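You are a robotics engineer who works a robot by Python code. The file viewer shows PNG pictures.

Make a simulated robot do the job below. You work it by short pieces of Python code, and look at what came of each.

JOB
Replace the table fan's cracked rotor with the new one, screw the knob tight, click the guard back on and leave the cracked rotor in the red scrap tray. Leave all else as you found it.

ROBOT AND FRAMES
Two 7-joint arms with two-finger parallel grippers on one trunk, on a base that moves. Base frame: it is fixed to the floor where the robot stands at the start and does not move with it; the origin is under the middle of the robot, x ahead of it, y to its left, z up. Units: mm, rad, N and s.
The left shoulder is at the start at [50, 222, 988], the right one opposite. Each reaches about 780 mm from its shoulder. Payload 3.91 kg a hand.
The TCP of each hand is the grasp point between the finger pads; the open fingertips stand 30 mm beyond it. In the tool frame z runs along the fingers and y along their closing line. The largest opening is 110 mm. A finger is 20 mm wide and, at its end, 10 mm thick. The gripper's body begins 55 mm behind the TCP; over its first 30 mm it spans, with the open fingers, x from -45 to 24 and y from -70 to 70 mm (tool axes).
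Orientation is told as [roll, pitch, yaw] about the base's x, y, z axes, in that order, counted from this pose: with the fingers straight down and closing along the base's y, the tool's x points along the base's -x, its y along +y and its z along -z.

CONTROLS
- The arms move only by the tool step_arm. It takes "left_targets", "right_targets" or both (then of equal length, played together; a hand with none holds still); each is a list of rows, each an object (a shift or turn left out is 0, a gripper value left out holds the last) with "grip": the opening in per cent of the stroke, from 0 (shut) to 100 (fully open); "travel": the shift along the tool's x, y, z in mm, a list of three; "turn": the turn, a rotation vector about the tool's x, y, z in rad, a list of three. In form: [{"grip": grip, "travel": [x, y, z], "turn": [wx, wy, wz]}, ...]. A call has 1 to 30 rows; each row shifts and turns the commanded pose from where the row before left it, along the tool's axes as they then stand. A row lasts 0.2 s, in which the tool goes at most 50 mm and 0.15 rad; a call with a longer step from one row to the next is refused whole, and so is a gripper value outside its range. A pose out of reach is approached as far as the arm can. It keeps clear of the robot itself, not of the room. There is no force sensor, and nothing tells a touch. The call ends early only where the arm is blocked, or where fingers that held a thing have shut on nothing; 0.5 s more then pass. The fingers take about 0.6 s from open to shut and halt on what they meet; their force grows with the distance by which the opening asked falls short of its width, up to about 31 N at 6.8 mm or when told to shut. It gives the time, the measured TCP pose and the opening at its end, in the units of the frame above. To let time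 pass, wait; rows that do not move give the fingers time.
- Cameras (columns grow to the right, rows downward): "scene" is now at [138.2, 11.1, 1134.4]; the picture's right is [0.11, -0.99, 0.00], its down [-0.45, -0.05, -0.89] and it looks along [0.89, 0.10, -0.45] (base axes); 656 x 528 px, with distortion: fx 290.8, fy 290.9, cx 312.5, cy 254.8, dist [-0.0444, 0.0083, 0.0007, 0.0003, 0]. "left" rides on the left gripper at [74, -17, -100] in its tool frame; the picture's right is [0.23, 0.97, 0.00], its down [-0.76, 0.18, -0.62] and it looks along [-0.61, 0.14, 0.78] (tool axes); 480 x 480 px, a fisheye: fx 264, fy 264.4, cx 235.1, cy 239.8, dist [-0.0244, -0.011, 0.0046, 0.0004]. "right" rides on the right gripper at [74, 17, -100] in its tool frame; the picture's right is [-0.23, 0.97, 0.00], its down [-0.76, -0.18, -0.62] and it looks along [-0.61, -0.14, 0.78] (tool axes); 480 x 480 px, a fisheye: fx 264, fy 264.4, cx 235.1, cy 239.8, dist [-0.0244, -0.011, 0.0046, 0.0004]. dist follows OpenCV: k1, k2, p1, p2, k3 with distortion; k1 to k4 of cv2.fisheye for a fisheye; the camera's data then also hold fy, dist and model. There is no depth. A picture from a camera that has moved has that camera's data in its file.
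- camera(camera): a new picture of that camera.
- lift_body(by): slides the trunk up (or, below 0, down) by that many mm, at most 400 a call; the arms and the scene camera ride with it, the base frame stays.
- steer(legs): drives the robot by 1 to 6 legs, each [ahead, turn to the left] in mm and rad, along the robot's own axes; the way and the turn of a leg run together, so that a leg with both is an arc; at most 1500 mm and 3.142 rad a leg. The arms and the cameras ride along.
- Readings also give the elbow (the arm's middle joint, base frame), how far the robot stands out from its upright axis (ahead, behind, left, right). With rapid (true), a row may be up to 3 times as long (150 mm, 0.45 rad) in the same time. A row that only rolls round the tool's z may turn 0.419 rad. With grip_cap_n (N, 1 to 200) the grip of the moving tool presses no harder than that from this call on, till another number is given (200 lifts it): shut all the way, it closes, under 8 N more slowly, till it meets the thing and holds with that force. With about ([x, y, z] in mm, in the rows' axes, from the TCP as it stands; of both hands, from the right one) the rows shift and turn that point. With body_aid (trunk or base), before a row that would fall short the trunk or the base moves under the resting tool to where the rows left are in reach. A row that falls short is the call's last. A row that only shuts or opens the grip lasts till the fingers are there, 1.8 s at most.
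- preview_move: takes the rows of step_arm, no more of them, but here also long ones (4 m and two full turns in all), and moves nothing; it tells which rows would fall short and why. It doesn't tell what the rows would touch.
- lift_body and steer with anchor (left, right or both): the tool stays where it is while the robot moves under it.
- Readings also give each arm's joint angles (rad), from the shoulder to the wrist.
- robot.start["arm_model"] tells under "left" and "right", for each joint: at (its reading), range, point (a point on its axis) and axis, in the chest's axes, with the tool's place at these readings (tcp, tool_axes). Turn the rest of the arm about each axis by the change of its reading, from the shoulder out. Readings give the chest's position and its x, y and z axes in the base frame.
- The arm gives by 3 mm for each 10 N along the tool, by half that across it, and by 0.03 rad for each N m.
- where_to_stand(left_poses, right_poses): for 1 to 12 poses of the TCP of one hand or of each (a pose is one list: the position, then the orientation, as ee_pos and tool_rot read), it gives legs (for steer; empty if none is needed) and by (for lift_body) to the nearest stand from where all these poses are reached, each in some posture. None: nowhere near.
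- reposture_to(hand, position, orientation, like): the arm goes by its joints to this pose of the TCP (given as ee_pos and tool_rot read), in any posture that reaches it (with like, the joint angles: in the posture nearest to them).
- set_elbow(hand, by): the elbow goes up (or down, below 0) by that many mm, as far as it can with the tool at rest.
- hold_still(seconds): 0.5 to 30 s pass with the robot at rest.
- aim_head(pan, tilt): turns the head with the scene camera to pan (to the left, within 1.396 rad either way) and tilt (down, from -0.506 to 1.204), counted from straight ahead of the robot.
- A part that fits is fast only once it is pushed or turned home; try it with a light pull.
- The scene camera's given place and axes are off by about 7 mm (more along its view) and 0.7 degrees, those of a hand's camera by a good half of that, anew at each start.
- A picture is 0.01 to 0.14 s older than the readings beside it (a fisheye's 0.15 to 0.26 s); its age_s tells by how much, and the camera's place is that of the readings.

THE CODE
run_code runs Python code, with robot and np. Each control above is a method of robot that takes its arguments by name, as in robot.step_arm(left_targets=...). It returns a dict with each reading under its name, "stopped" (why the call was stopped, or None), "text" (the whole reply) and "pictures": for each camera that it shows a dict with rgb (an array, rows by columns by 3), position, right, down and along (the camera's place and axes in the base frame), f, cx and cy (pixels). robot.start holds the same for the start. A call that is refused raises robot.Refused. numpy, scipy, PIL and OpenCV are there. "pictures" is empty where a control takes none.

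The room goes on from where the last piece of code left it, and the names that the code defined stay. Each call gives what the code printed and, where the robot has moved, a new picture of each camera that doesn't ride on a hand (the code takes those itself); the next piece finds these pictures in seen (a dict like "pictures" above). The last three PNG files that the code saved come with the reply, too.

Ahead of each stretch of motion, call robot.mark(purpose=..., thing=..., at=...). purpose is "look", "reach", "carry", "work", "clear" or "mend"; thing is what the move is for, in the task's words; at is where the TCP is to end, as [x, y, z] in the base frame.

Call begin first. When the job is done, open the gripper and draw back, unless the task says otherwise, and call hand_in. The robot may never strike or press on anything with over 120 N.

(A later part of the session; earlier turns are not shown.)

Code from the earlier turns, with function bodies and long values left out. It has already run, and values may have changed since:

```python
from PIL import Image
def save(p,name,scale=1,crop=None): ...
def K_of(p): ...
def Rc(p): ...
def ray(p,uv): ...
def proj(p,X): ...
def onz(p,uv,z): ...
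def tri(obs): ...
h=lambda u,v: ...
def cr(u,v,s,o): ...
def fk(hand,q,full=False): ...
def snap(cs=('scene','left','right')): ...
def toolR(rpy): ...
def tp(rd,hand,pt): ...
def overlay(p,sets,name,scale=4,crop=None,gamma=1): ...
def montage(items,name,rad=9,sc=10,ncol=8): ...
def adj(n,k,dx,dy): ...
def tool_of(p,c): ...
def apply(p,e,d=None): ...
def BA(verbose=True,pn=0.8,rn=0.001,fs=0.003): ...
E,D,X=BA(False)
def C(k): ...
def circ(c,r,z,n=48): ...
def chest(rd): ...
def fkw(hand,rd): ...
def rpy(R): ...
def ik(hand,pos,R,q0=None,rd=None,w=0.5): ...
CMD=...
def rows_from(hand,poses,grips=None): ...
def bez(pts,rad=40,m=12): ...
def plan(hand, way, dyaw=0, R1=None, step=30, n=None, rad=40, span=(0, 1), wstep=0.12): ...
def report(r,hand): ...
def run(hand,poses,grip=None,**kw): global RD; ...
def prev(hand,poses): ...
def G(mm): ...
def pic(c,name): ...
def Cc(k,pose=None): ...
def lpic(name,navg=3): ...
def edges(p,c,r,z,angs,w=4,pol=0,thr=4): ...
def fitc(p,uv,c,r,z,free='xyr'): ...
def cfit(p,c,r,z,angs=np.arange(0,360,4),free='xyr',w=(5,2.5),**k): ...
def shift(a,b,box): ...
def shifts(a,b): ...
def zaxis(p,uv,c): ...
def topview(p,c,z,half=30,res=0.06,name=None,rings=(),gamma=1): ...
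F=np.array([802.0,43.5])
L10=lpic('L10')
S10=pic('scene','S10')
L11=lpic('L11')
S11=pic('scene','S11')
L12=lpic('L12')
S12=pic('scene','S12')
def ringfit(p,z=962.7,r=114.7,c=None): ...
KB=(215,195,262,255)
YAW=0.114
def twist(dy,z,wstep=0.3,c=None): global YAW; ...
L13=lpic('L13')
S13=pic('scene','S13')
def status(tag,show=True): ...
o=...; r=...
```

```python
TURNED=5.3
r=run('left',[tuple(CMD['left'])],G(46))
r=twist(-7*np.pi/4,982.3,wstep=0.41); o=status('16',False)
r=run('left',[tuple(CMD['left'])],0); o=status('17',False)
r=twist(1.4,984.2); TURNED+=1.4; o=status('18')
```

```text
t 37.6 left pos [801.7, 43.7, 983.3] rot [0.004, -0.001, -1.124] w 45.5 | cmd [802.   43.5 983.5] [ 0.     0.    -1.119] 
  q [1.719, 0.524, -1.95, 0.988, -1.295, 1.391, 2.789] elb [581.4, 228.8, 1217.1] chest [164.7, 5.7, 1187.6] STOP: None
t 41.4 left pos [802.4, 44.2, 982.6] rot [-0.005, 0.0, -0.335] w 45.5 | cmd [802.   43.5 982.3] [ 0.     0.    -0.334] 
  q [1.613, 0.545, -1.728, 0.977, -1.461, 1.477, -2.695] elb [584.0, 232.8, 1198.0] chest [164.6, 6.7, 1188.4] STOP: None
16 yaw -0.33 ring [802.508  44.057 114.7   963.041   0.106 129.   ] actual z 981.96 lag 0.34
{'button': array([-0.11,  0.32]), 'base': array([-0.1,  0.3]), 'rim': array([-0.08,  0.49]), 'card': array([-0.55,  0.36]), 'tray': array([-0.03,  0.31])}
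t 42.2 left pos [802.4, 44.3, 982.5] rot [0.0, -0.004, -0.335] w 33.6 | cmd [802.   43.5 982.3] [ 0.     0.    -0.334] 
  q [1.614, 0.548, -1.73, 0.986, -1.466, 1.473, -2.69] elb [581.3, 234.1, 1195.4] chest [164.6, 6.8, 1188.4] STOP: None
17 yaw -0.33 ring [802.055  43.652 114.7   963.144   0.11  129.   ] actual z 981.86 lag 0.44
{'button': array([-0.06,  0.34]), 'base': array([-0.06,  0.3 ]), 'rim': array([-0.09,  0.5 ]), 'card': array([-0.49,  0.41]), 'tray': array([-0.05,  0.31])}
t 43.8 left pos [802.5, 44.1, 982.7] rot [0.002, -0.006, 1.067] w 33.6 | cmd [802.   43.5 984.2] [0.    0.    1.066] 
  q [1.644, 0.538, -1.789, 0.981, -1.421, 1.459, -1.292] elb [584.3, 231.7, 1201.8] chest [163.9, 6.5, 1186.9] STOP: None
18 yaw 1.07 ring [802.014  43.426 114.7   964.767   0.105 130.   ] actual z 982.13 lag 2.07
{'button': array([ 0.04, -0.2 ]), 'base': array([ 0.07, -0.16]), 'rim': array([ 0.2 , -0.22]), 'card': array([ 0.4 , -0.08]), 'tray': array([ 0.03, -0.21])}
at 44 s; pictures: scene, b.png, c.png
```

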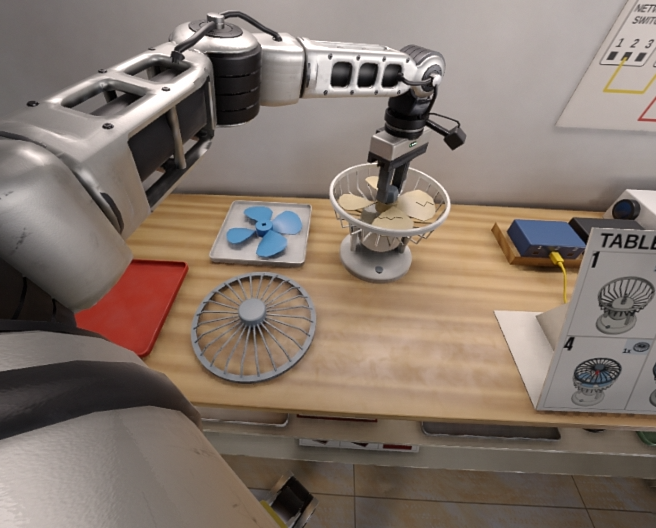

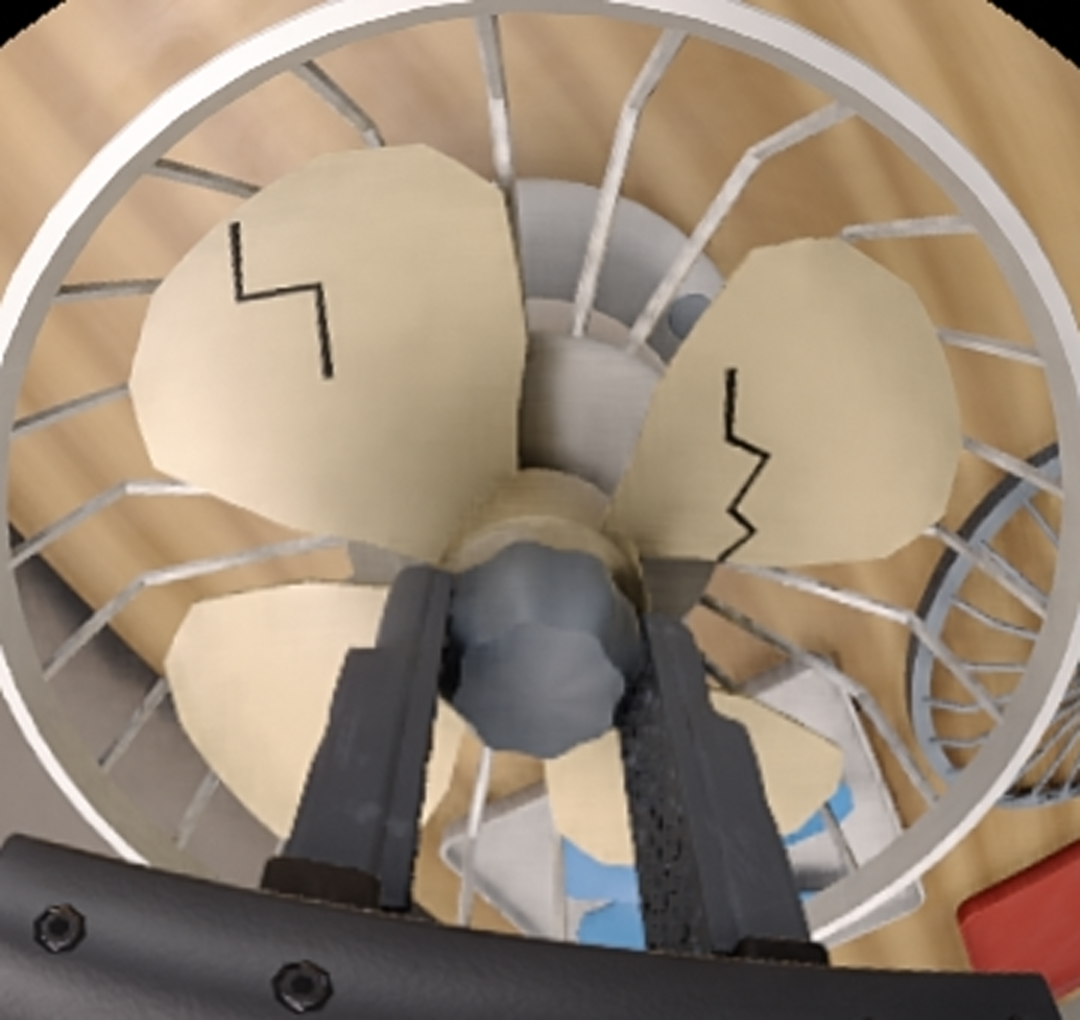

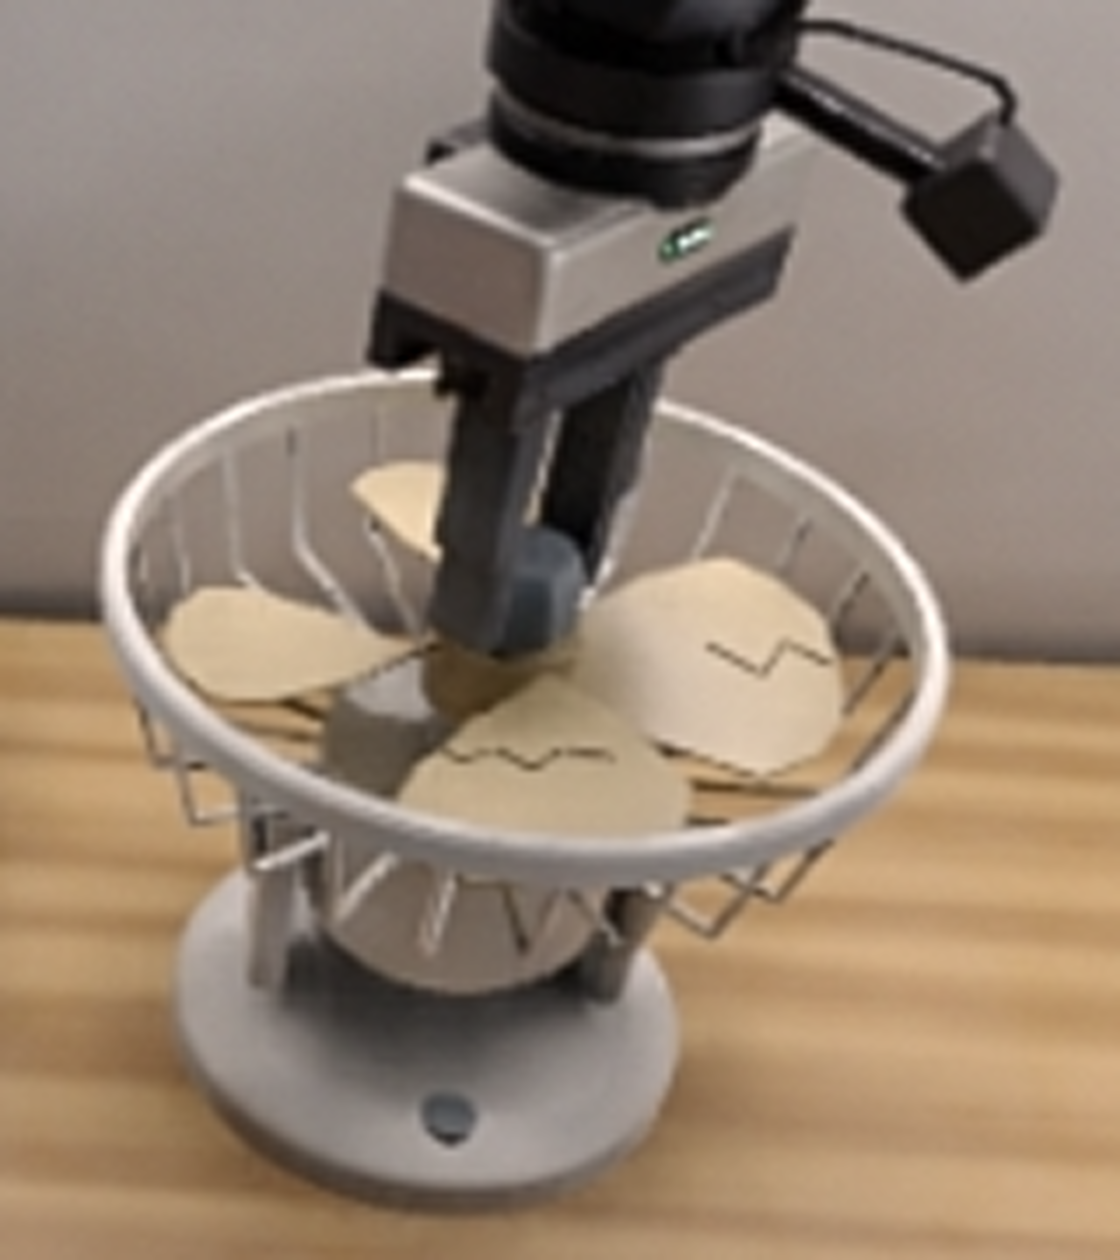

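```python
free=False
for i,d in enumerate([1.4,1.5,1.198]):
    r=twist(d,CMD['left'][0][2]+0.2*d,wstep=0.4); TURNED+=d; o=status('19_%d'%i); print('turned',TURNED)
    if o[3]-962.7<1.1 or r['stopped']: free=True;break
print(free)
```

```text
t 45.1 left pos [802.6, 44.2, 983.0] rot [0.001, -0.004, 2.466] w 33.6 | cmd [802.   43.5 984.5] [0.    0.    2.466] 
  q [1.653, 0.534, -1.808, 0.974, -1.401, 1.454, 0.099] elb [585.9, 228.8, 1205.2] chest [164.0, 6.6, 1187.0] STOP: None
19_0 yaw 2.47 ring [802.202  43.373 114.7   964.735   0.095 131.   ] actual z 982.45 lag 2.03
{'button': array([ 0.06, -0.19]), 'base': array([ 0.08, -0.14]), 'rim': array([ 0.16, -0.13]), 'card': array([ 0.4 , -0.06]), 'tray': array([-0.01, -0.13])}
turned 8.1
t 46.6 left pos [801.6, 44.1, 982.9] rot [0.0, -0.004, -2.315] w 33.6 | cmd [802.   43.5 984.8] [ 0.     0.    -2.317] 
  q [1.682, 0.531, -1.88, 0.977, -1.346, 1.419, 1.597] elb [586.9, 231.6, 1214.0] chest [165.5, 5.8, 1189.7] STOP: None
19_1 yaw 3.97 ring [802.037  43.421 114.7   964.787   0.081 130.   ] actual z 982.69 lag 2.09
{'button': array([-0.15,  0.26]), 'base': array([-0.08,  0.24]), 'rim': array([-0.1 ,  0.46]), 'card': array([-0.34,  0.37]), 'tray': array([-0.11,  0.24])}
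turned 9.6
t 47.7 left pos [801.6, 44.1, 983.2] rot [-0.001, -0.003, -1.121] w 33.6 | cmd [802.   43.5 985. ] [ 0.     0.    -1.119] 
  q [1.702, 0.527, -1.92, 0.981, -1.314, 1.4, 2.791] elb [583.7, 227.2, 1217.2] chest [165.5, 5.8, 1189.7] STOP: None
19_2 yaw 5.16 ring [802.169  43.518 114.7   964.731   0.093 131.   ] actual z 982.99 lag 2.03
{'button': array([-0.14,  0.26]), 'base': array([-0.05,  0.23]), 'rim': array([-0.09,  0.46]), 'card': array([-0.33,  0.38]), 'tray': array([-0.09,  0.26])}
turned 10.798
False
at 48 s; pictures: scene, b.png, c.png
```

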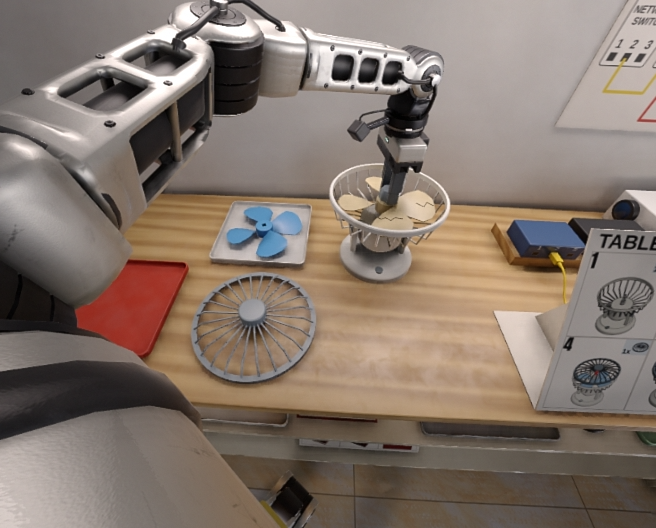

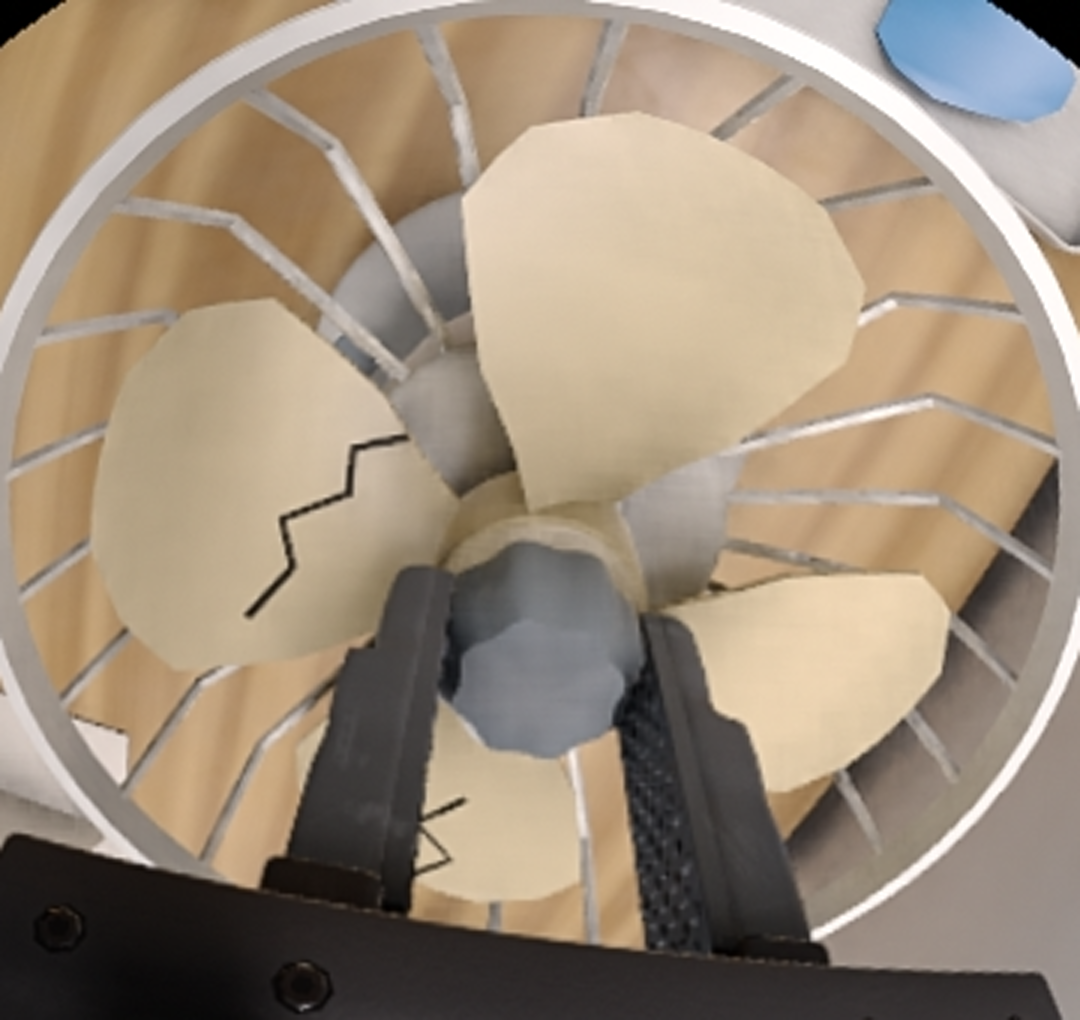

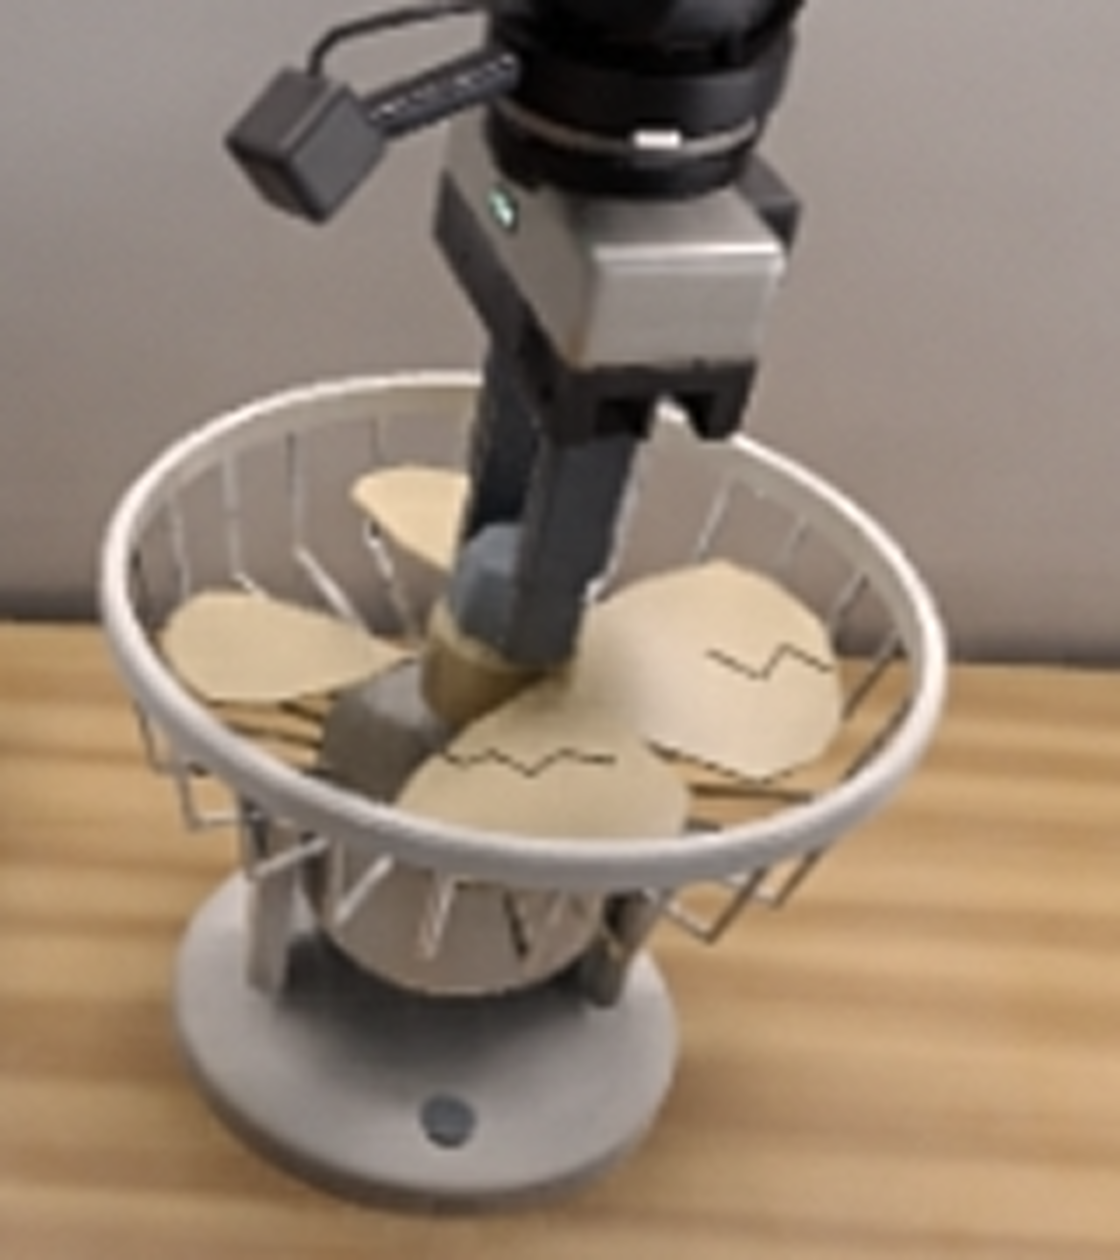

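```python
def unscrew_stroke(tag,z):
    global TURNED
    r=run('left',[(np.array([*F,z+0.4]),CMD['left'][1])],G(46))
    r=twist(-7*np.pi/4,z+0.4,wstep=0.41)
    r=run('left',[tuple(CMD['left'])],0); o=status(tag,False)
    for i,d in enumerate([1.9,1.8,1.798]):
        r=twist(d,CMD['left'][0][2]+0.2*d+(1.8 if i==0 else 0),wstep=0.4); TURNED+=d; o=status(tag+'_%d'%i); print('turned',TURNED)
        if o[3]-962.7<1.3 or r['stopped']: return True
    return False
print(unscrew_stroke('20',983.0))
```

```text
t 48.5 left pos [801.8, 44.2, 983.0] rot [0.001, -0.004, -1.121] w 46.3 | cmd [802.   43.5 983.4] [ 0.     0.    -1.119] 
  q [1.702, 0.525, -1.92, 0.977, -1.314, 1.4, 2.789] elb [583.7, 227.2, 1217.2] chest [165.1, 5.7, 1189.8] STOP: None
t 52.3 left pos [802.0, 43.8, 982.8] rot [0.004, -0.002, -0.338] w 46.3 | cmd [802.   43.5 983.4] [ 0.     0.    -0.334] 
  q [1.614, 0.541, -1.716, 0.976, -1.473, 1.491, -2.695] elb [583.9, 233.4, 1196.0] chest [163.7, 5.3, 1185.8] STOP: None
t 53.3 left pos [801.3, 44.2, 982.6] rot [0.004, 0.0, -0.337] w 33.4 | cmd [802.   43.5 983.4] [ 0.     0.    -0.334] 
  q [1.614, 0.545, -1.717, 0.981, -1.475, 1.491, -2.691] elb [585.3, 235.6, 1193.3] chest [163.7, 5.4, 1185.8] STOP: None
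20 yaw -0.33 ring [802.42   43.049 114.7   963.243   0.162 130.   ] actual z 982.86 lag 0.54
{'button': array([ 0.13, -0.54]), 'base': array([ 0.17, -0.46]), 'rim': array([ 0.34, -0.64]), 'card': array([ 0.79, -0.52]), 'tray': array([ 0.  , -0.48])}
t 54.9 left pos [801.6, 44.0, 983.0] rot [0.005, -0.002, 1.569] w 33.4 | cmd [802.   43.5 985.6] [0.    0.    1.566] 
  q [1.644, 0.538, -1.789, 0.976, -1.415, 1.461, -0.794] elb [586.0, 233.3, 1203.8] chest [164.4, 5.9, 1188.4] STOP: None
20_0 yaw 1.57 ring [802.257  43.697 114.7   965.008   0.111 132.   ] actual z 983.27 lag 2.31
{'button': array([ 0.08, -0.01]), 'base': array([0.01, 0.03]), 'rim': array([0.06, 0.05]), 'card': array([0.17, 0.16]), 'tray': array([-0.1 ,  0.02])}
turned 12.698
t 56.4 left pos [801.8, 44.3, 983.3] rot [0.003, -0.002, -2.921] w 33.4 | cmd [802.   43.5 985.9] [ 0.     0.    -2.917] 
  q [1.679, 0.532, -1.869, 0.979, -1.354, 1.422, 0.995] elb [579.7, 230.2, 1212.8] chest [165.6, 6.2, 1189.9] STOP: None
20_1 yaw 3.37 ring [801.695  43.744 114.7   964.992   0.104 132.   ] actual z 983.65 lag 2.29
{'button': array([-0.08,  0.34]), 'base': array([-0.05,  0.34]), 'rim': array([-0.06,  0.58]), 'card': array([-0.48,  0.48]), 'tray': array([-0.1 ,  0.32])}
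turned 14.498000000000001
t 57.9 left pos [801.9, 44.4, 983.8] rot [0.003, -0.001, -1.119] w 33.4 | cmd [802.   43.5 986.3] [ 0.     0.    -1.119] 
  q [1.707, 0.525, -1.929, 0.984, -1.311, 1.398, 2.793] elb [583.2, 228.8, 1215.2] chest [165.6, 6.3, 1189.9] STOP: None
20_2 yaw 5.16 ring [802.082  43.141 114.7   965.008   0.121 132.   ] actual z 983.99 lag 2.31
{'button': array([-0.06,  0.32]), 'base': array([-0.08,  0.32]), 'rim': array([-0.15,  0.57]), 'card': array([-0.47,  0.49]), 'tray': array([-0.09,  0.34])}
turned 16.296
False
at 58 s; pictures: scene, b.png, c.png
```

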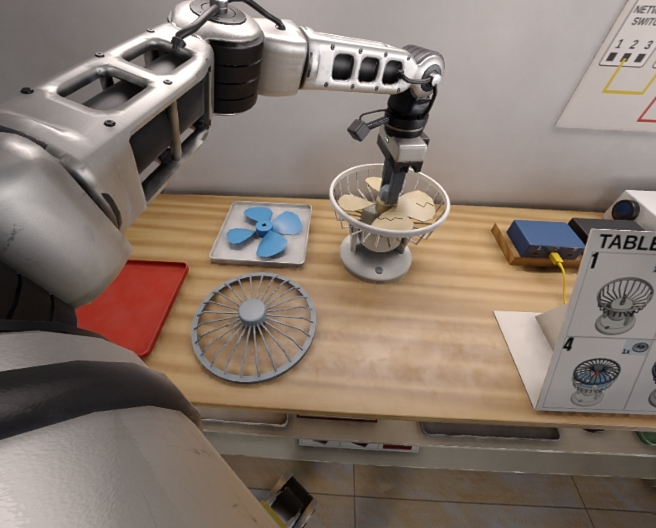

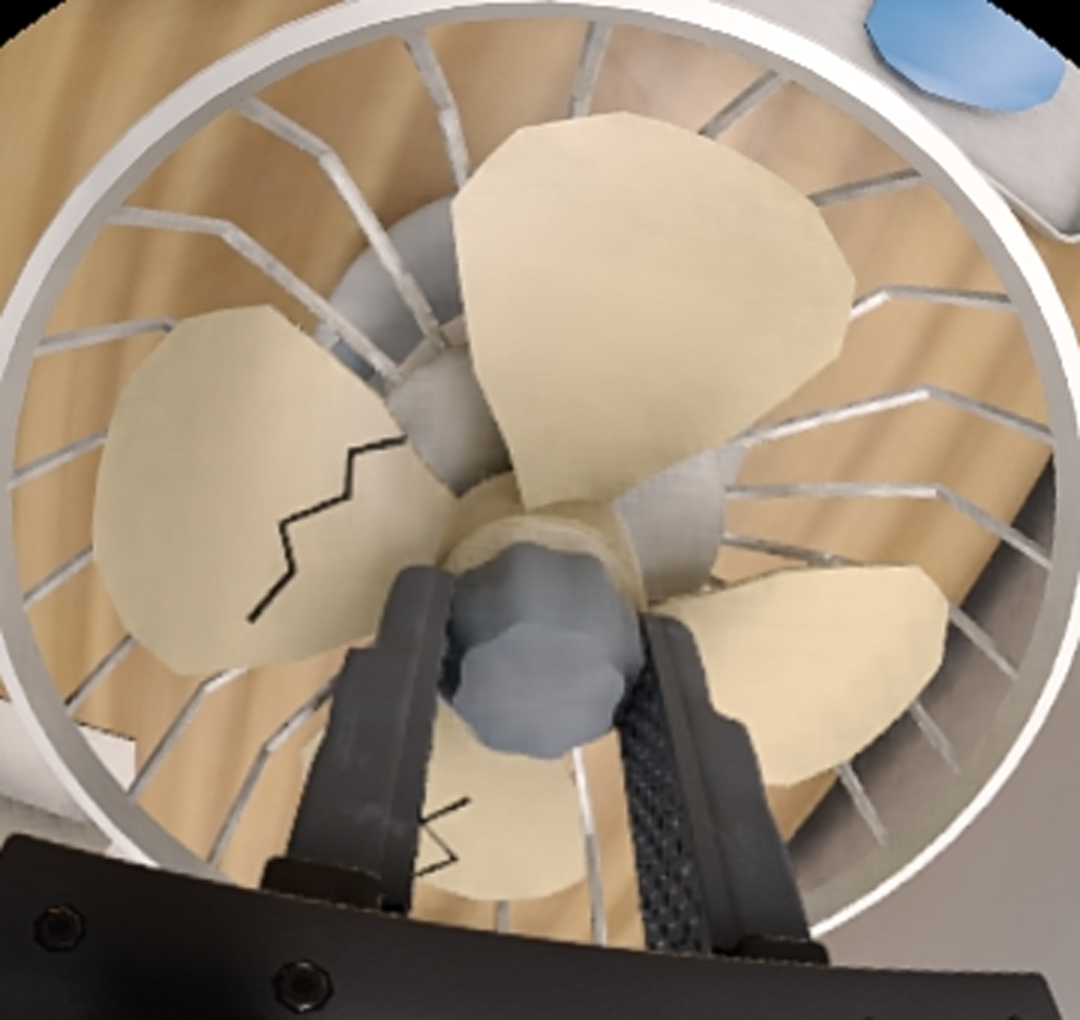

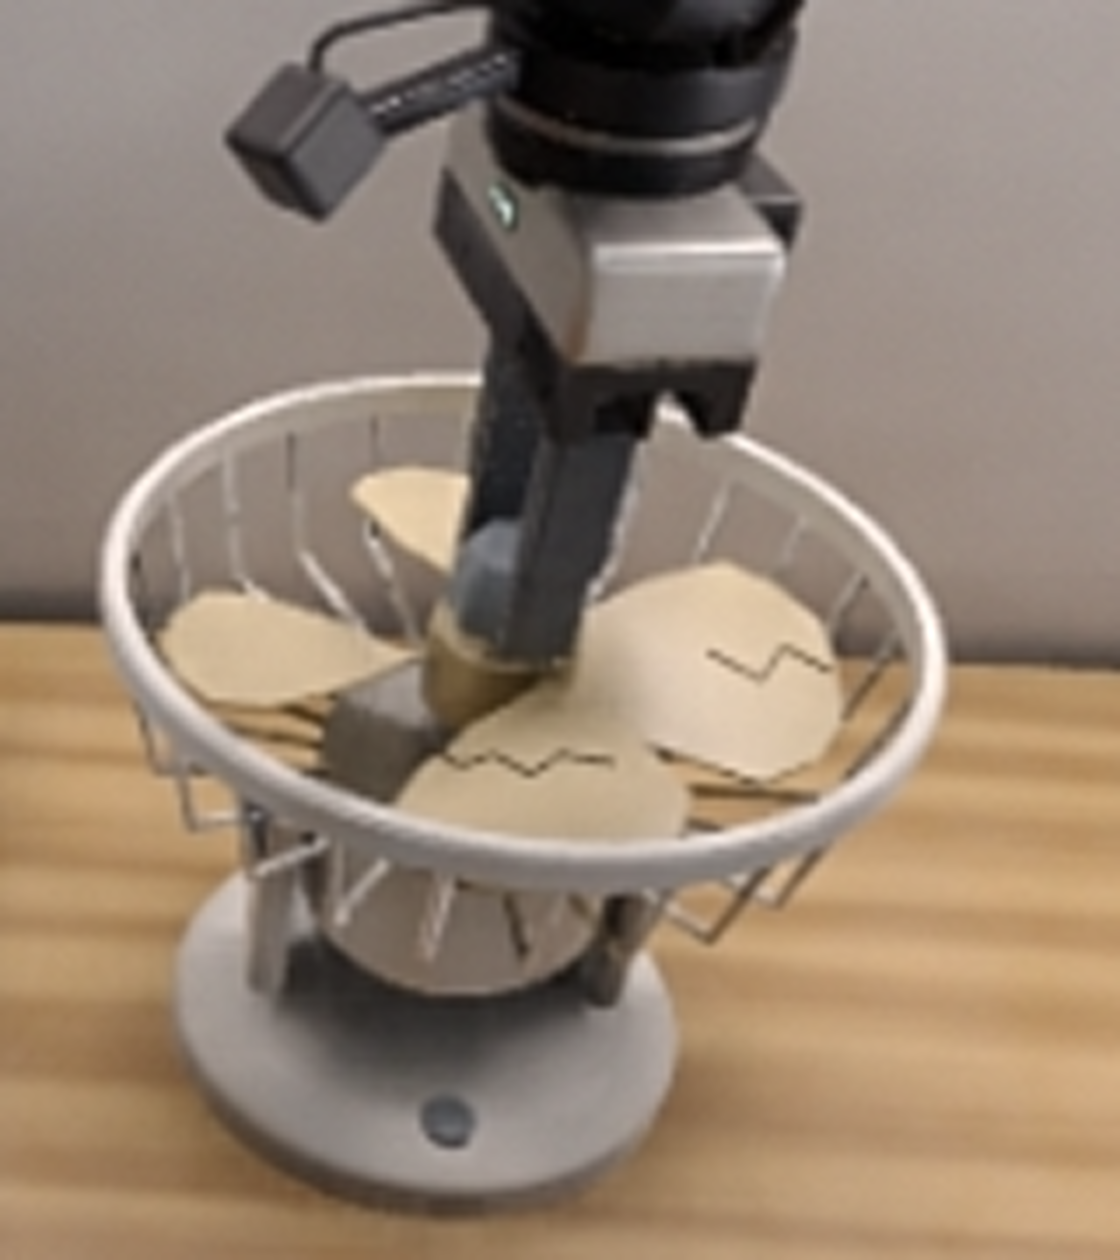

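```python
def unscrew_stroke(tag,z,ds=(1.9,1.8,1.798)):
    global TURNED
    r=run('left',[(np.array([*F,z+0.4]),CMD['left'][1])],G(46))
    r=twist(-7*np.pi/4,z+0.4,wstep=0.41)
    r=run('left',[tuple(CMD['left'])],0); o=status(tag,False); za=CMD['left'][0][2]-o[3]
    for i,d in enumerate(ds):
        r=twist(d,CMD['left'][0][2]+0.2*d+(1.8 if i==0 else 0),wstep=0.4); TURNED+=d; o=status(tag+'_%d'%i)
        zb=CMD['left'][0][2]-o[3]; print('turned',TURNED,'rise',zb-za)
        if abs(zb-za-0.2*d)>0.18 or r['stopped']: return True
        za=zb
    return False
print(unscrew_stroke('21',984.0,(2.9,1.3,1.298)))
```

```text
t 58.6 left pos [802.1, 44.4, 984.2] rot [0.003, -0.001, -1.119] w 46.5 | cmd [802.   43.5 984.4] [ 0.     0.    -1.119] 
  q [1.707, 0.525, -1.927, 0.981, -1.311, 1.398, 2.791] elb [584.4, 228.1, 1218.7] chest [165.2, 6.2, 1190.0] STOP: None
t 62.4 left pos [801.7, 42.7, 983.5] rot [0.0, -0.002, -0.339] w 46.5 | cmd [802.   43.5 984.4] [ 0.     0.    -0.333] 
  q [1.627, 0.546, -1.747, 0.988, -1.45, 1.471, -2.691] elb [584.3, 234.1, 1199.6] chest [165.3, 6.2, 1189.5] STOP: None
t 63.0 left pos [803.6, 44.2, 985.2] rot [0.0, -0.004, -0.337] w 33.6 | cmd [802.   43.5 984.4] [ 0.     0.    -0.333] 
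  q [1.627, 0.546, -1.747, 0.984, -1.45, 1.471, -2.693] elb [583.5, 234.0, 1201.4] chest [165.3, 6.1, 1189.5] STOP: None
21 yaw -0.33 ring [802.211  43.446 114.7   963.082   0.112 131.   ] actual z 984.02 lag 0.38
{'button': array([-0.21,  0.21]), 'base': array([-0.11,  0.22]), 'rim': array([0.02, 0.31]), 'card': array([-0.48,  0.26]), 'tray': array([-0.12,  0.22])}
t 65.5 left pos [803.9, 44.1, 985.7] rot [0.0, -0.002, 2.564] w 33.6 | cmd [802.   43.5 986.8] [0.    0.    2.567] 
  q [1.655, 0.534, -1.81, 0.974, -1.398, 1.454, 0.199] elb [584.1, 227.5, 1208.6] chest [165.6, 6.2, 1189.8] STOP: None
21_0 yaw 2.57 ring [802.068  43.431 114.7   964.859   0.091 133.   ] actual z 984.62 lag 2.16
{'button': array([-0.18,  0.29]), 'base': array([-0.1 ,  0.27]), 'rim': array([-0.11,  0.48]), 'card': array([-0.36,  0.43]), 'tray': array([-0.13,  0.28])}
turned 19.195999999999998 rise 0.6030050575533323
t 66.8 left pos [802.5, 44.5, 985.9] rot [0.0, -0.002, -2.417] w 33.6 | cmd [802.   43.5 987. ] [ 0.     0.    -2.417] 
  q [1.689, 0.531, -1.88, 0.979, -1.344, 1.424, 1.496] elb [583.8, 228.4, 1215.3] chest [165.0, 5.4, 1186.7] STOP: None
21_1 yaw 3.87 ring [801.823  43.352 114.7   964.896   0.114 133.   ] actual z 984.84 lag 2.20
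{'button': array([ 0.07, -0.09]), 'base': array([ 0.07, -0.07]), 'rim': array([ 0.16, -0.05]), 'card': array([0.27, 0.05]), 'tray': array([-0.09, -0.1 ])}
turned 20.496 rise 0.22284841992859583
t 68.2 left pos [802.4, 44.6, 986.2] rot [-0.001, -0.001, -1.122] w 33.6 | cmd [802.   43.5 987.3] [ 0.     0.    -1.119] 
  q [1.71, 0.525, -1.925, 0.983, -1.309, 1.405, 2.789] elb [583.3, 230.1, 1218.3] chest [165.0, 5.5, 1186.7] STOP: None
21_2 yaw 5.16 ring [802.158  43.366 114.7   964.834   0.107 134.   ] actual z 985.17 lag 2.13
{'button': array([ 0.1 , -0.08]), 'base': array([ 0.05, -0.08]), 'rim': array([ 0.15, -0.03]), 'card': array([0.25, 0.03]), 'tray': array([-0.02, -0.09])}
turned 21.793999999999997 rise 0.32240631233014483
False
at 68 s; pictures: scene, b.png, c.png
```

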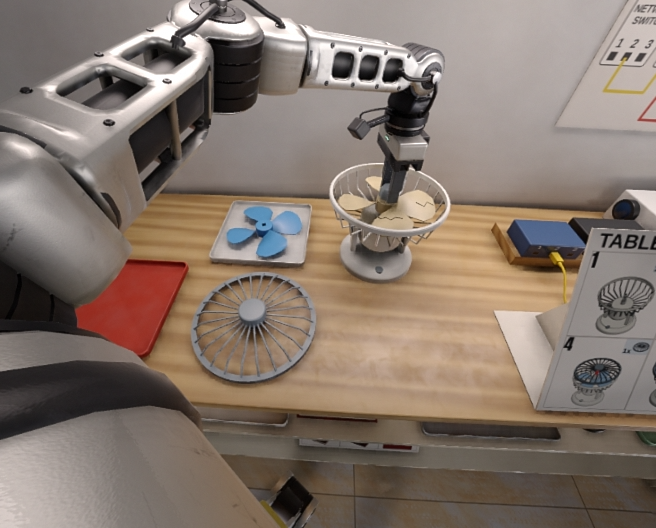

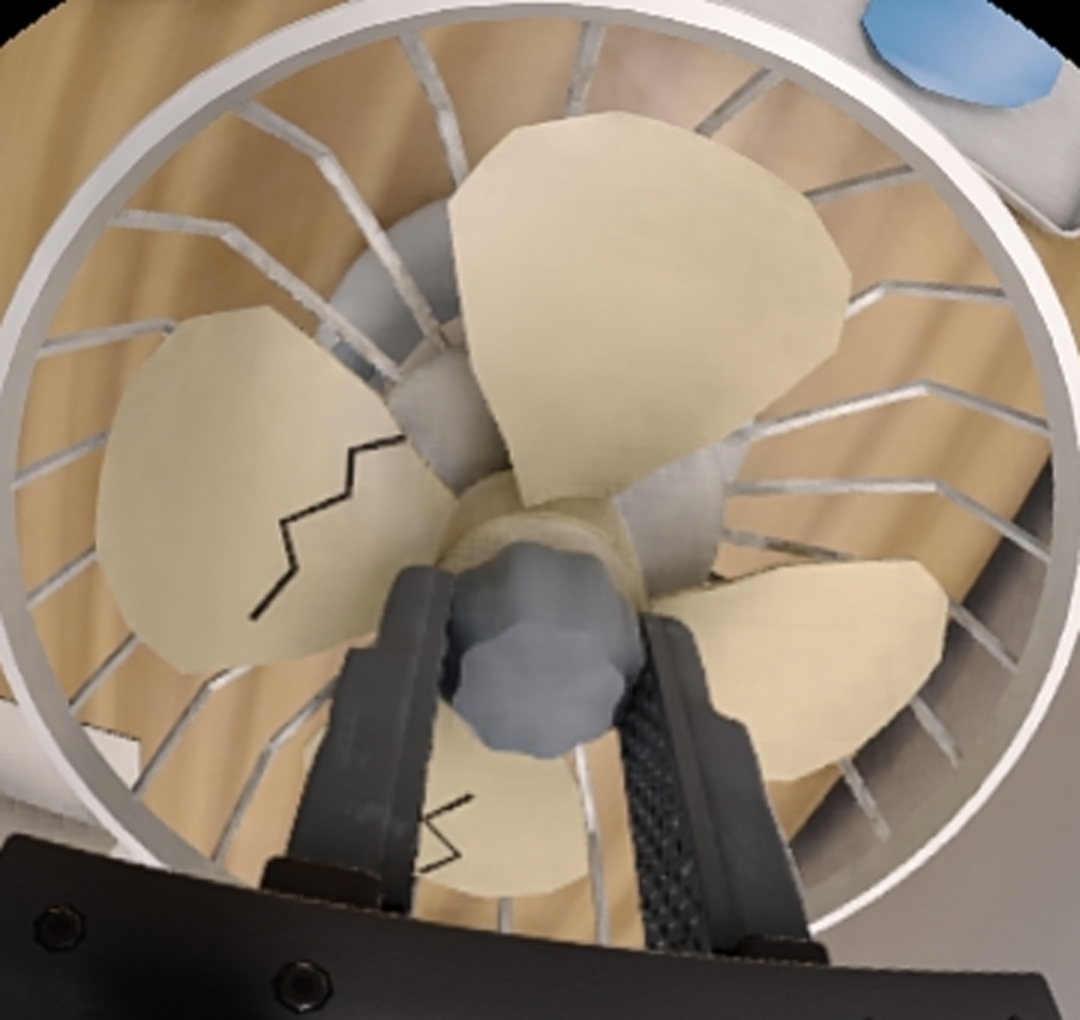

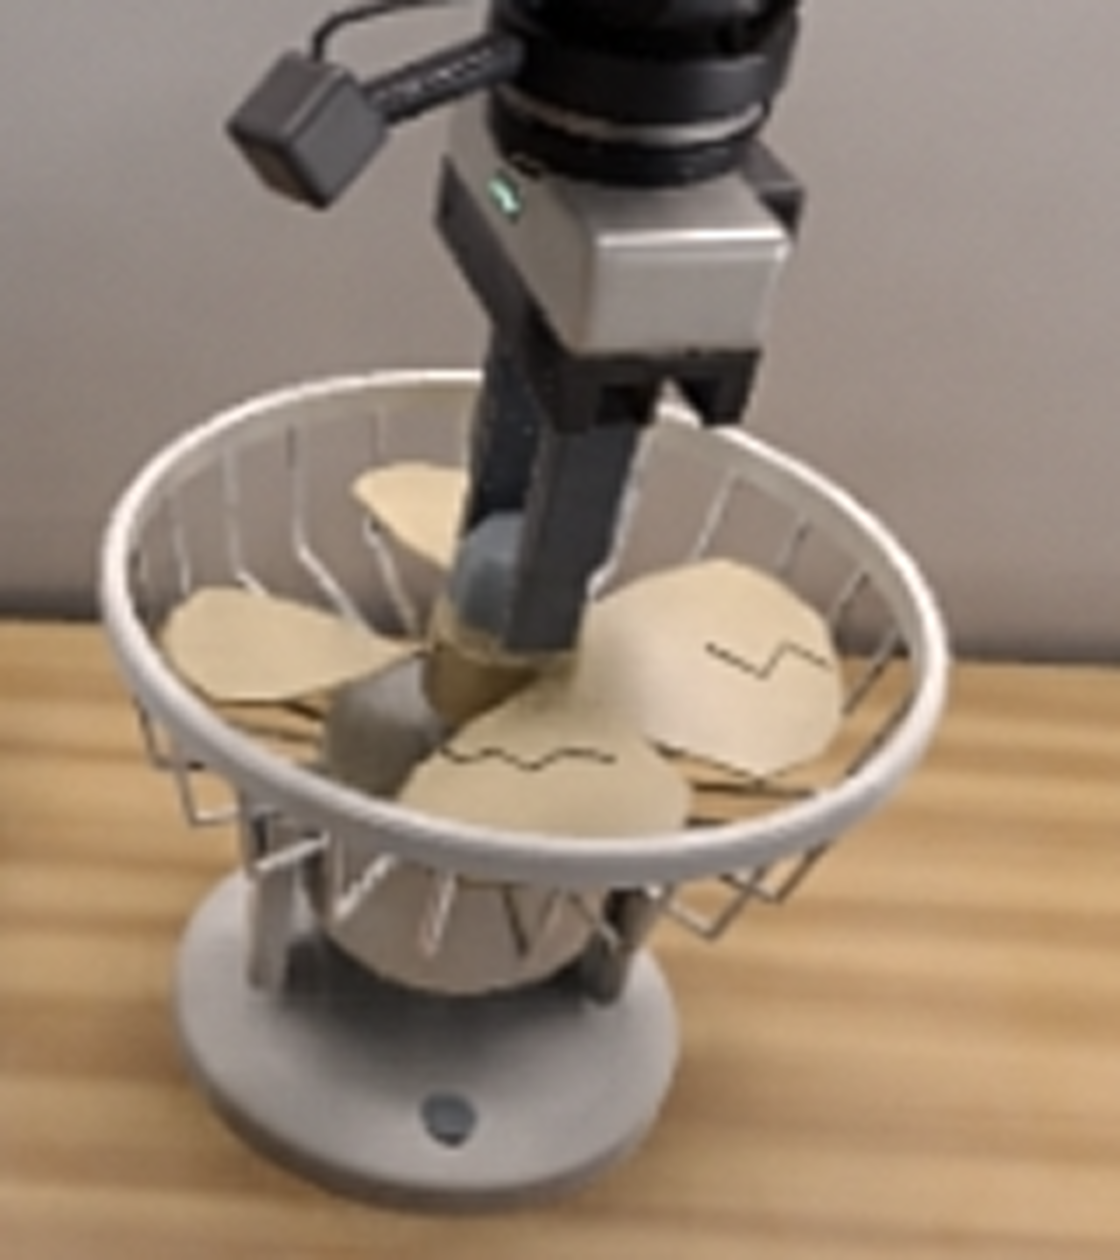

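```python
print(unscrew_stroke('22',985.1,(2.0,1.7,1.798)))
```

```text
t 68.9 left pos [803.0, 44.2, 985.8] rot [-0.001, -0.001, -1.122] w 46.1 | cmd [802.   43.5 985.5] [ 0.     0.    -1.119] 
  q [1.71, 0.525, -1.925, 0.979, -1.309, 1.405, 2.787] elb [584.0, 229.5, 1219.5] chest [164.6, 5.4, 1186.7] STOP: None
t 72.7 left pos [801.4, 45.1, 984.8] rot [0.0, -0.004, -0.339] w 46.1 | cmd [802.   43.5 985.5] [ 0.     0.    -0.333] 
  q [1.609, 0.55, -1.707, 0.986, -1.477, 1.491, -2.695] elb [586.2, 235.1, 1193.8] chest [163.9, 6.0, 1187.3] STOP: None
t 73.9 left pos [801.4, 45.0, 984.7] rot [-0.001, -0.001, -0.333] w 33.3 | cmd [802.   43.5 985.5] [ 0.     0.    -0.333] 
  q [1.609, 0.548, -1.707, 0.984, -1.477, 1.492, -2.69] elb [586.2, 235.1, 1193.8] chest [164.1, 6.1, 1187.2] STOP: None
22 yaw -0.33 ring [803.021  43.441 114.7   963.646   0.106 133.   ] actual z 984.55 lag 0.95
{'button': array([-0.09,  0.14]), 'base': array([-0.05,  0.15]), 'rim': array([0.03, 0.25]), 'card': array([-0.24,  0.24]), 'tray': array([-0.07,  0.13])}
t 75.7 left pos [802.2, 43.2, 984.6] rot [0.0, 0.001, 1.668] w 33.3 | cmd [802.   43.5 987.7] [0.    0.    1.667] 
  q [1.639, 0.539, -1.772, 0.981, -1.431, 1.466, -0.691] elb [585.0, 231.5, 1202.5] chest [164.5, 6.0, 1187.8] STOP: None
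22_0 yaw 1.67 ring [801.943  44.204 114.7   965.375   0.118 134.   ] actual z 985.02 lag 2.68
{'button': array([-0.16,  0.28]), 'base': array([-0.07,  0.31]), 'rim': array([-0.03,  0.44]), 'card': array([-0.26,  0.52]), 'tray': array([-0.2 ,  0.31])}
turned 23.793999999999997 rise 0.47037176218964305
t 77.9 left pos [802.3, 43.4, 989.2] rot [0.004, 0.004, -2.921] w 33.3 | cmd [802.   43.5 988. ] [ 0.     0.    -2.916] 
  q [1.682, 0.536, -1.85, 0.984, -1.368, 1.436, 0.998] elb [583.1, 230.8, 1213.4] chest [163.4, 5.9, 1188.6] STOP: None
22_1 yaw 3.37 ring [801.536  44.197 114.7   960.562   0.142 136.   ] actual z 990.18 lag -2.14
{'button': array([-0.01,  0.08]), 'base': array([-0. ,  0.1]), 'rim': array([0.06, 0.25]), 'card': array([-0.18,  0.15]), 'tray': array([-0.11,  0.08])}
turned 25.493999999999996 rise 5.1530456104450195
True
at 78 s; pictures: scene, b.png, c.png
```

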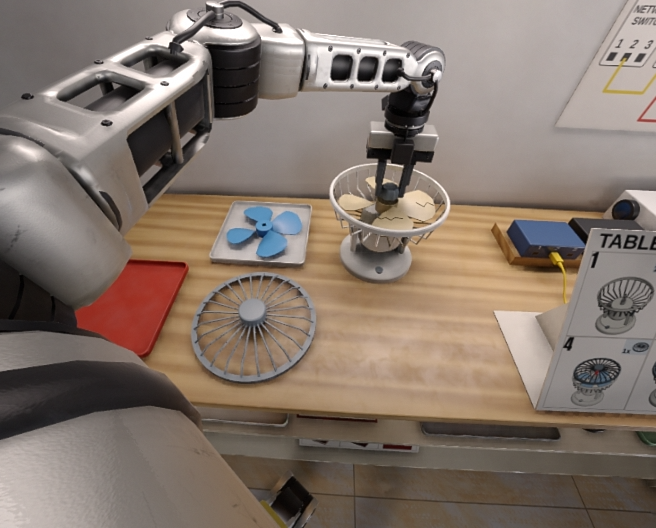

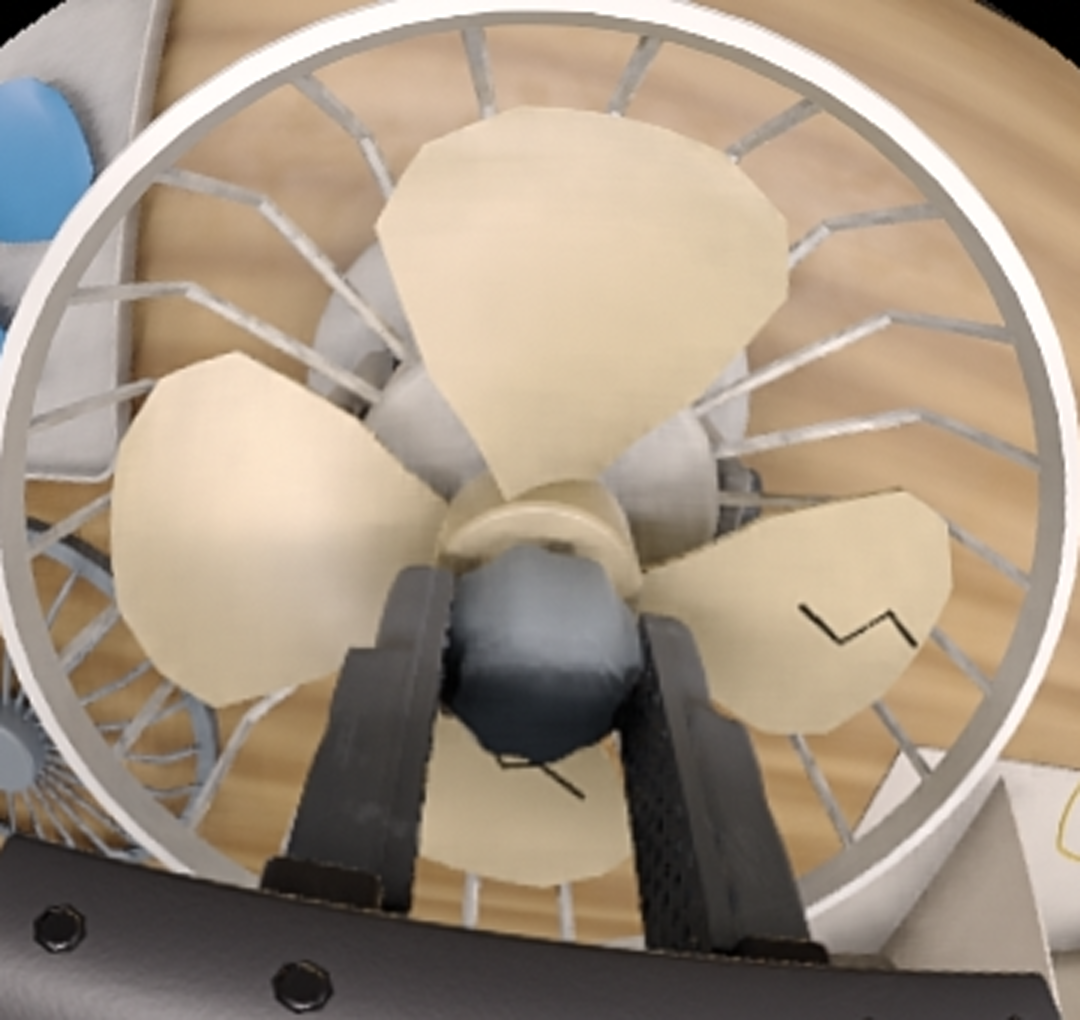

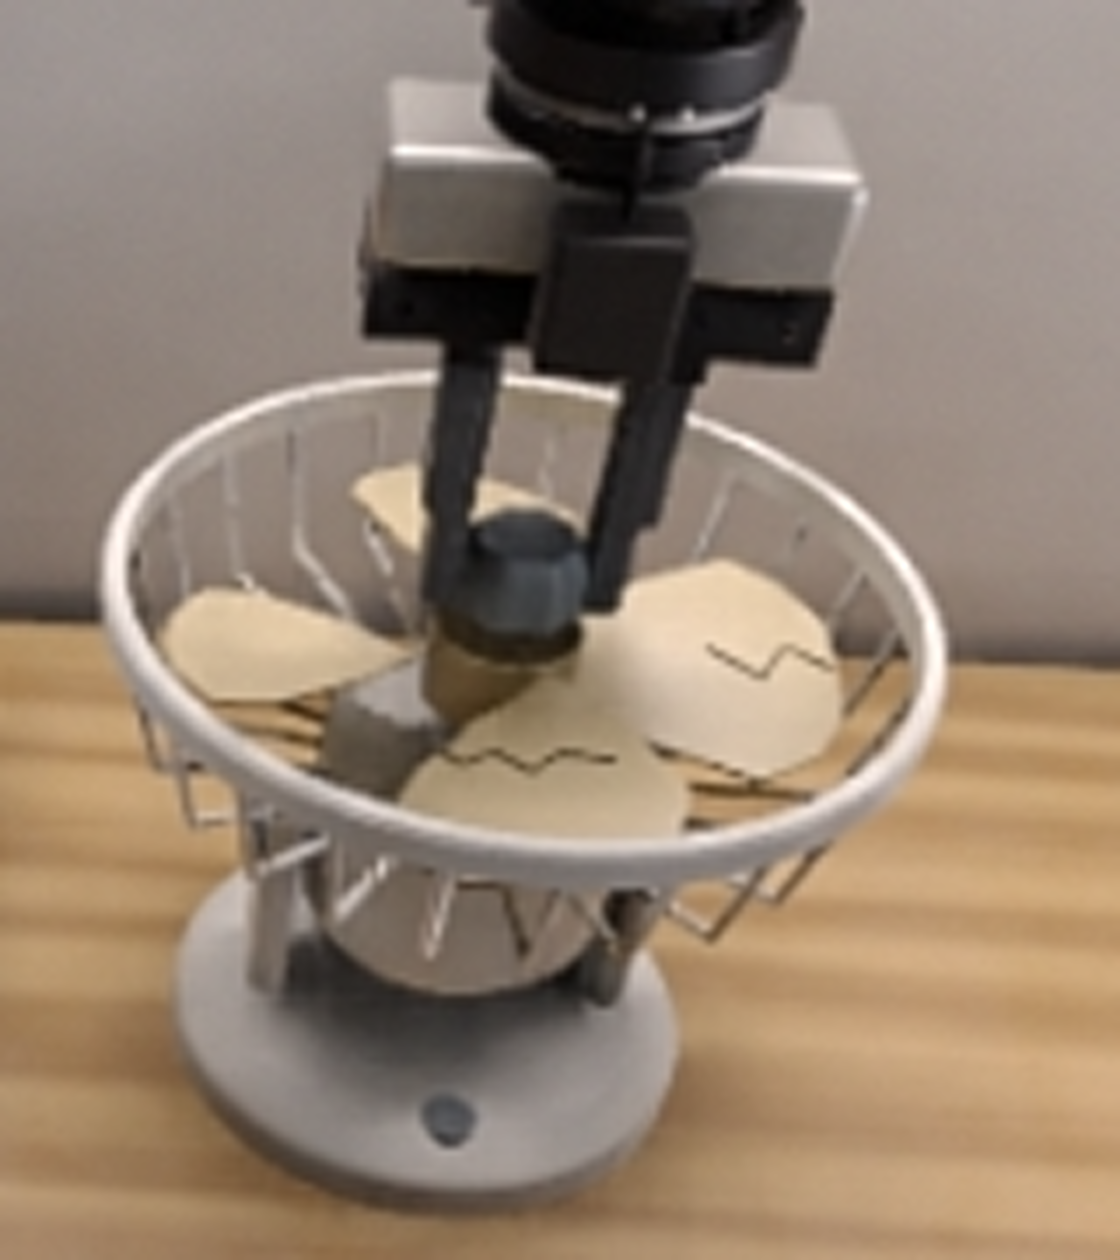

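```python
def fixed(k):
    p=Cc(k); o=ringfit(p); q=dict(p); q['position']=p['position']-(np.array([o[0],o[1],o[3]])-np.array([802.1,43.5,962.7])); return q
FX={k:fixed(k) for k in ['L9','L10','L12','L13','L18','L15','L22_1','L14']}
FC=np.array([802.1,43.5])
def pol(Xp): d=np.array(Xp)[:2]-FC; return 'r %.1f ang %.1f z %.1f'%(np.linalg.norm(d),np.degrees(np.arctan2(d[1],d[0])),Xp[2])
def oncyl(p,uv,r,c=FC):
    d=ray(p,uv);o=p['position'];e=o[:2]-c;a=d[:2]@d[:2];b=e@d[:2];t=(-b-np.sqrt(b*b-a*(e@e-r*r)))/a;return o+t*d
c3=lambda u,v:cr(u,v,3,(60,0))
for k,uv in [('L22_1',(507,498)),('L15',(527,511)),('L12',(493,522)),('L10',(566,478)),('L18',(518,468)),('L12',(592,490))]: print(k,pol(oncyl(FX[k],c3(*uv),20.8)))
# blade corner points seen from two yaws
for obs in [[('L10',(231,320)),('L12',(316,258)),('L9',(269,303))],[('L10',(677,213)),('L12',(767,266))],[('L10',(186,478)),('L12',(204,400)),('L13',(746,260))],[('L12',(228,759)),('L13',(293,268)),('L18',(153,465))],[('L10',(349,368)),('L13',(826,519)),('L15',(247,625))],[('L10',(603,403)),('L18',(718,561)),('L15',(404,442))]]:
    Xp,res=tri([(FX[k],c3(*uv)) for k,uv in obs]);print(pol(Xp),res)
ims=[topview(FX[k],FC,938,50,0.18,rings=(20.8,33)) for k in ['L9','L18','L15','L22_1']]
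Image.fromarray(np.vstack([np.hstack(ims[:2]),np.hstack(ims[2:])])).save('a.png')
H=X['hub']
ims=[topview(C(k),H[:2],799,110,0.4,rings=(20.8,93)) for k in ['L2','L3','S3a']]+[topview(FX['L9'],FC,938,110,0.4,rings=(20.8,93))]
Image.fromarray(np.vstack([np.hstack(ims[:2]),np.hstack(ims[2:])])).save('b.png')
ims=[topview(p,H[:2],H[2],25,0.1,rings=(20.8,)) for p in [C('L2'),C('L3'),C('S3a'),Cc('L4')]]
Image.fromarray(np.vstack([np.hstack(ims[:2]),np.hstack(ims[2:])])).save('c.png')
```

```text
L22_1 r 20.8 ang 40.1 z 943.0
L15 r 20.8 ang 133.6 z 941.4
L12 r 20.8 ang -137.2 z 941.9
L10 r 20.8 ang 168.4 z 922.4
L18 r 20.8 ang -95.0 z 919.2
L12 r 20.8 ang 165.5 z 920.7
r 79.6 ang -134.1 z 945.7 [0.3 1.3 1.1]
r 80.7 ang 166.8 z 922.0 [0.1 0.1]
r 78.6 ang -103.5 z 927.8 [0.5 0.5 0.1]
r 78.9 ang -43.8 z 947.6 [0.7 1.3 1.7]
r 58.9 ang -141.2 z 945.6 [1.  0.2 1. ]
r 39.7 ang 168.5 z 927.8 [1.  0.6 0.7]
at 78 s; pictures: a.png, b.png, c.png
```

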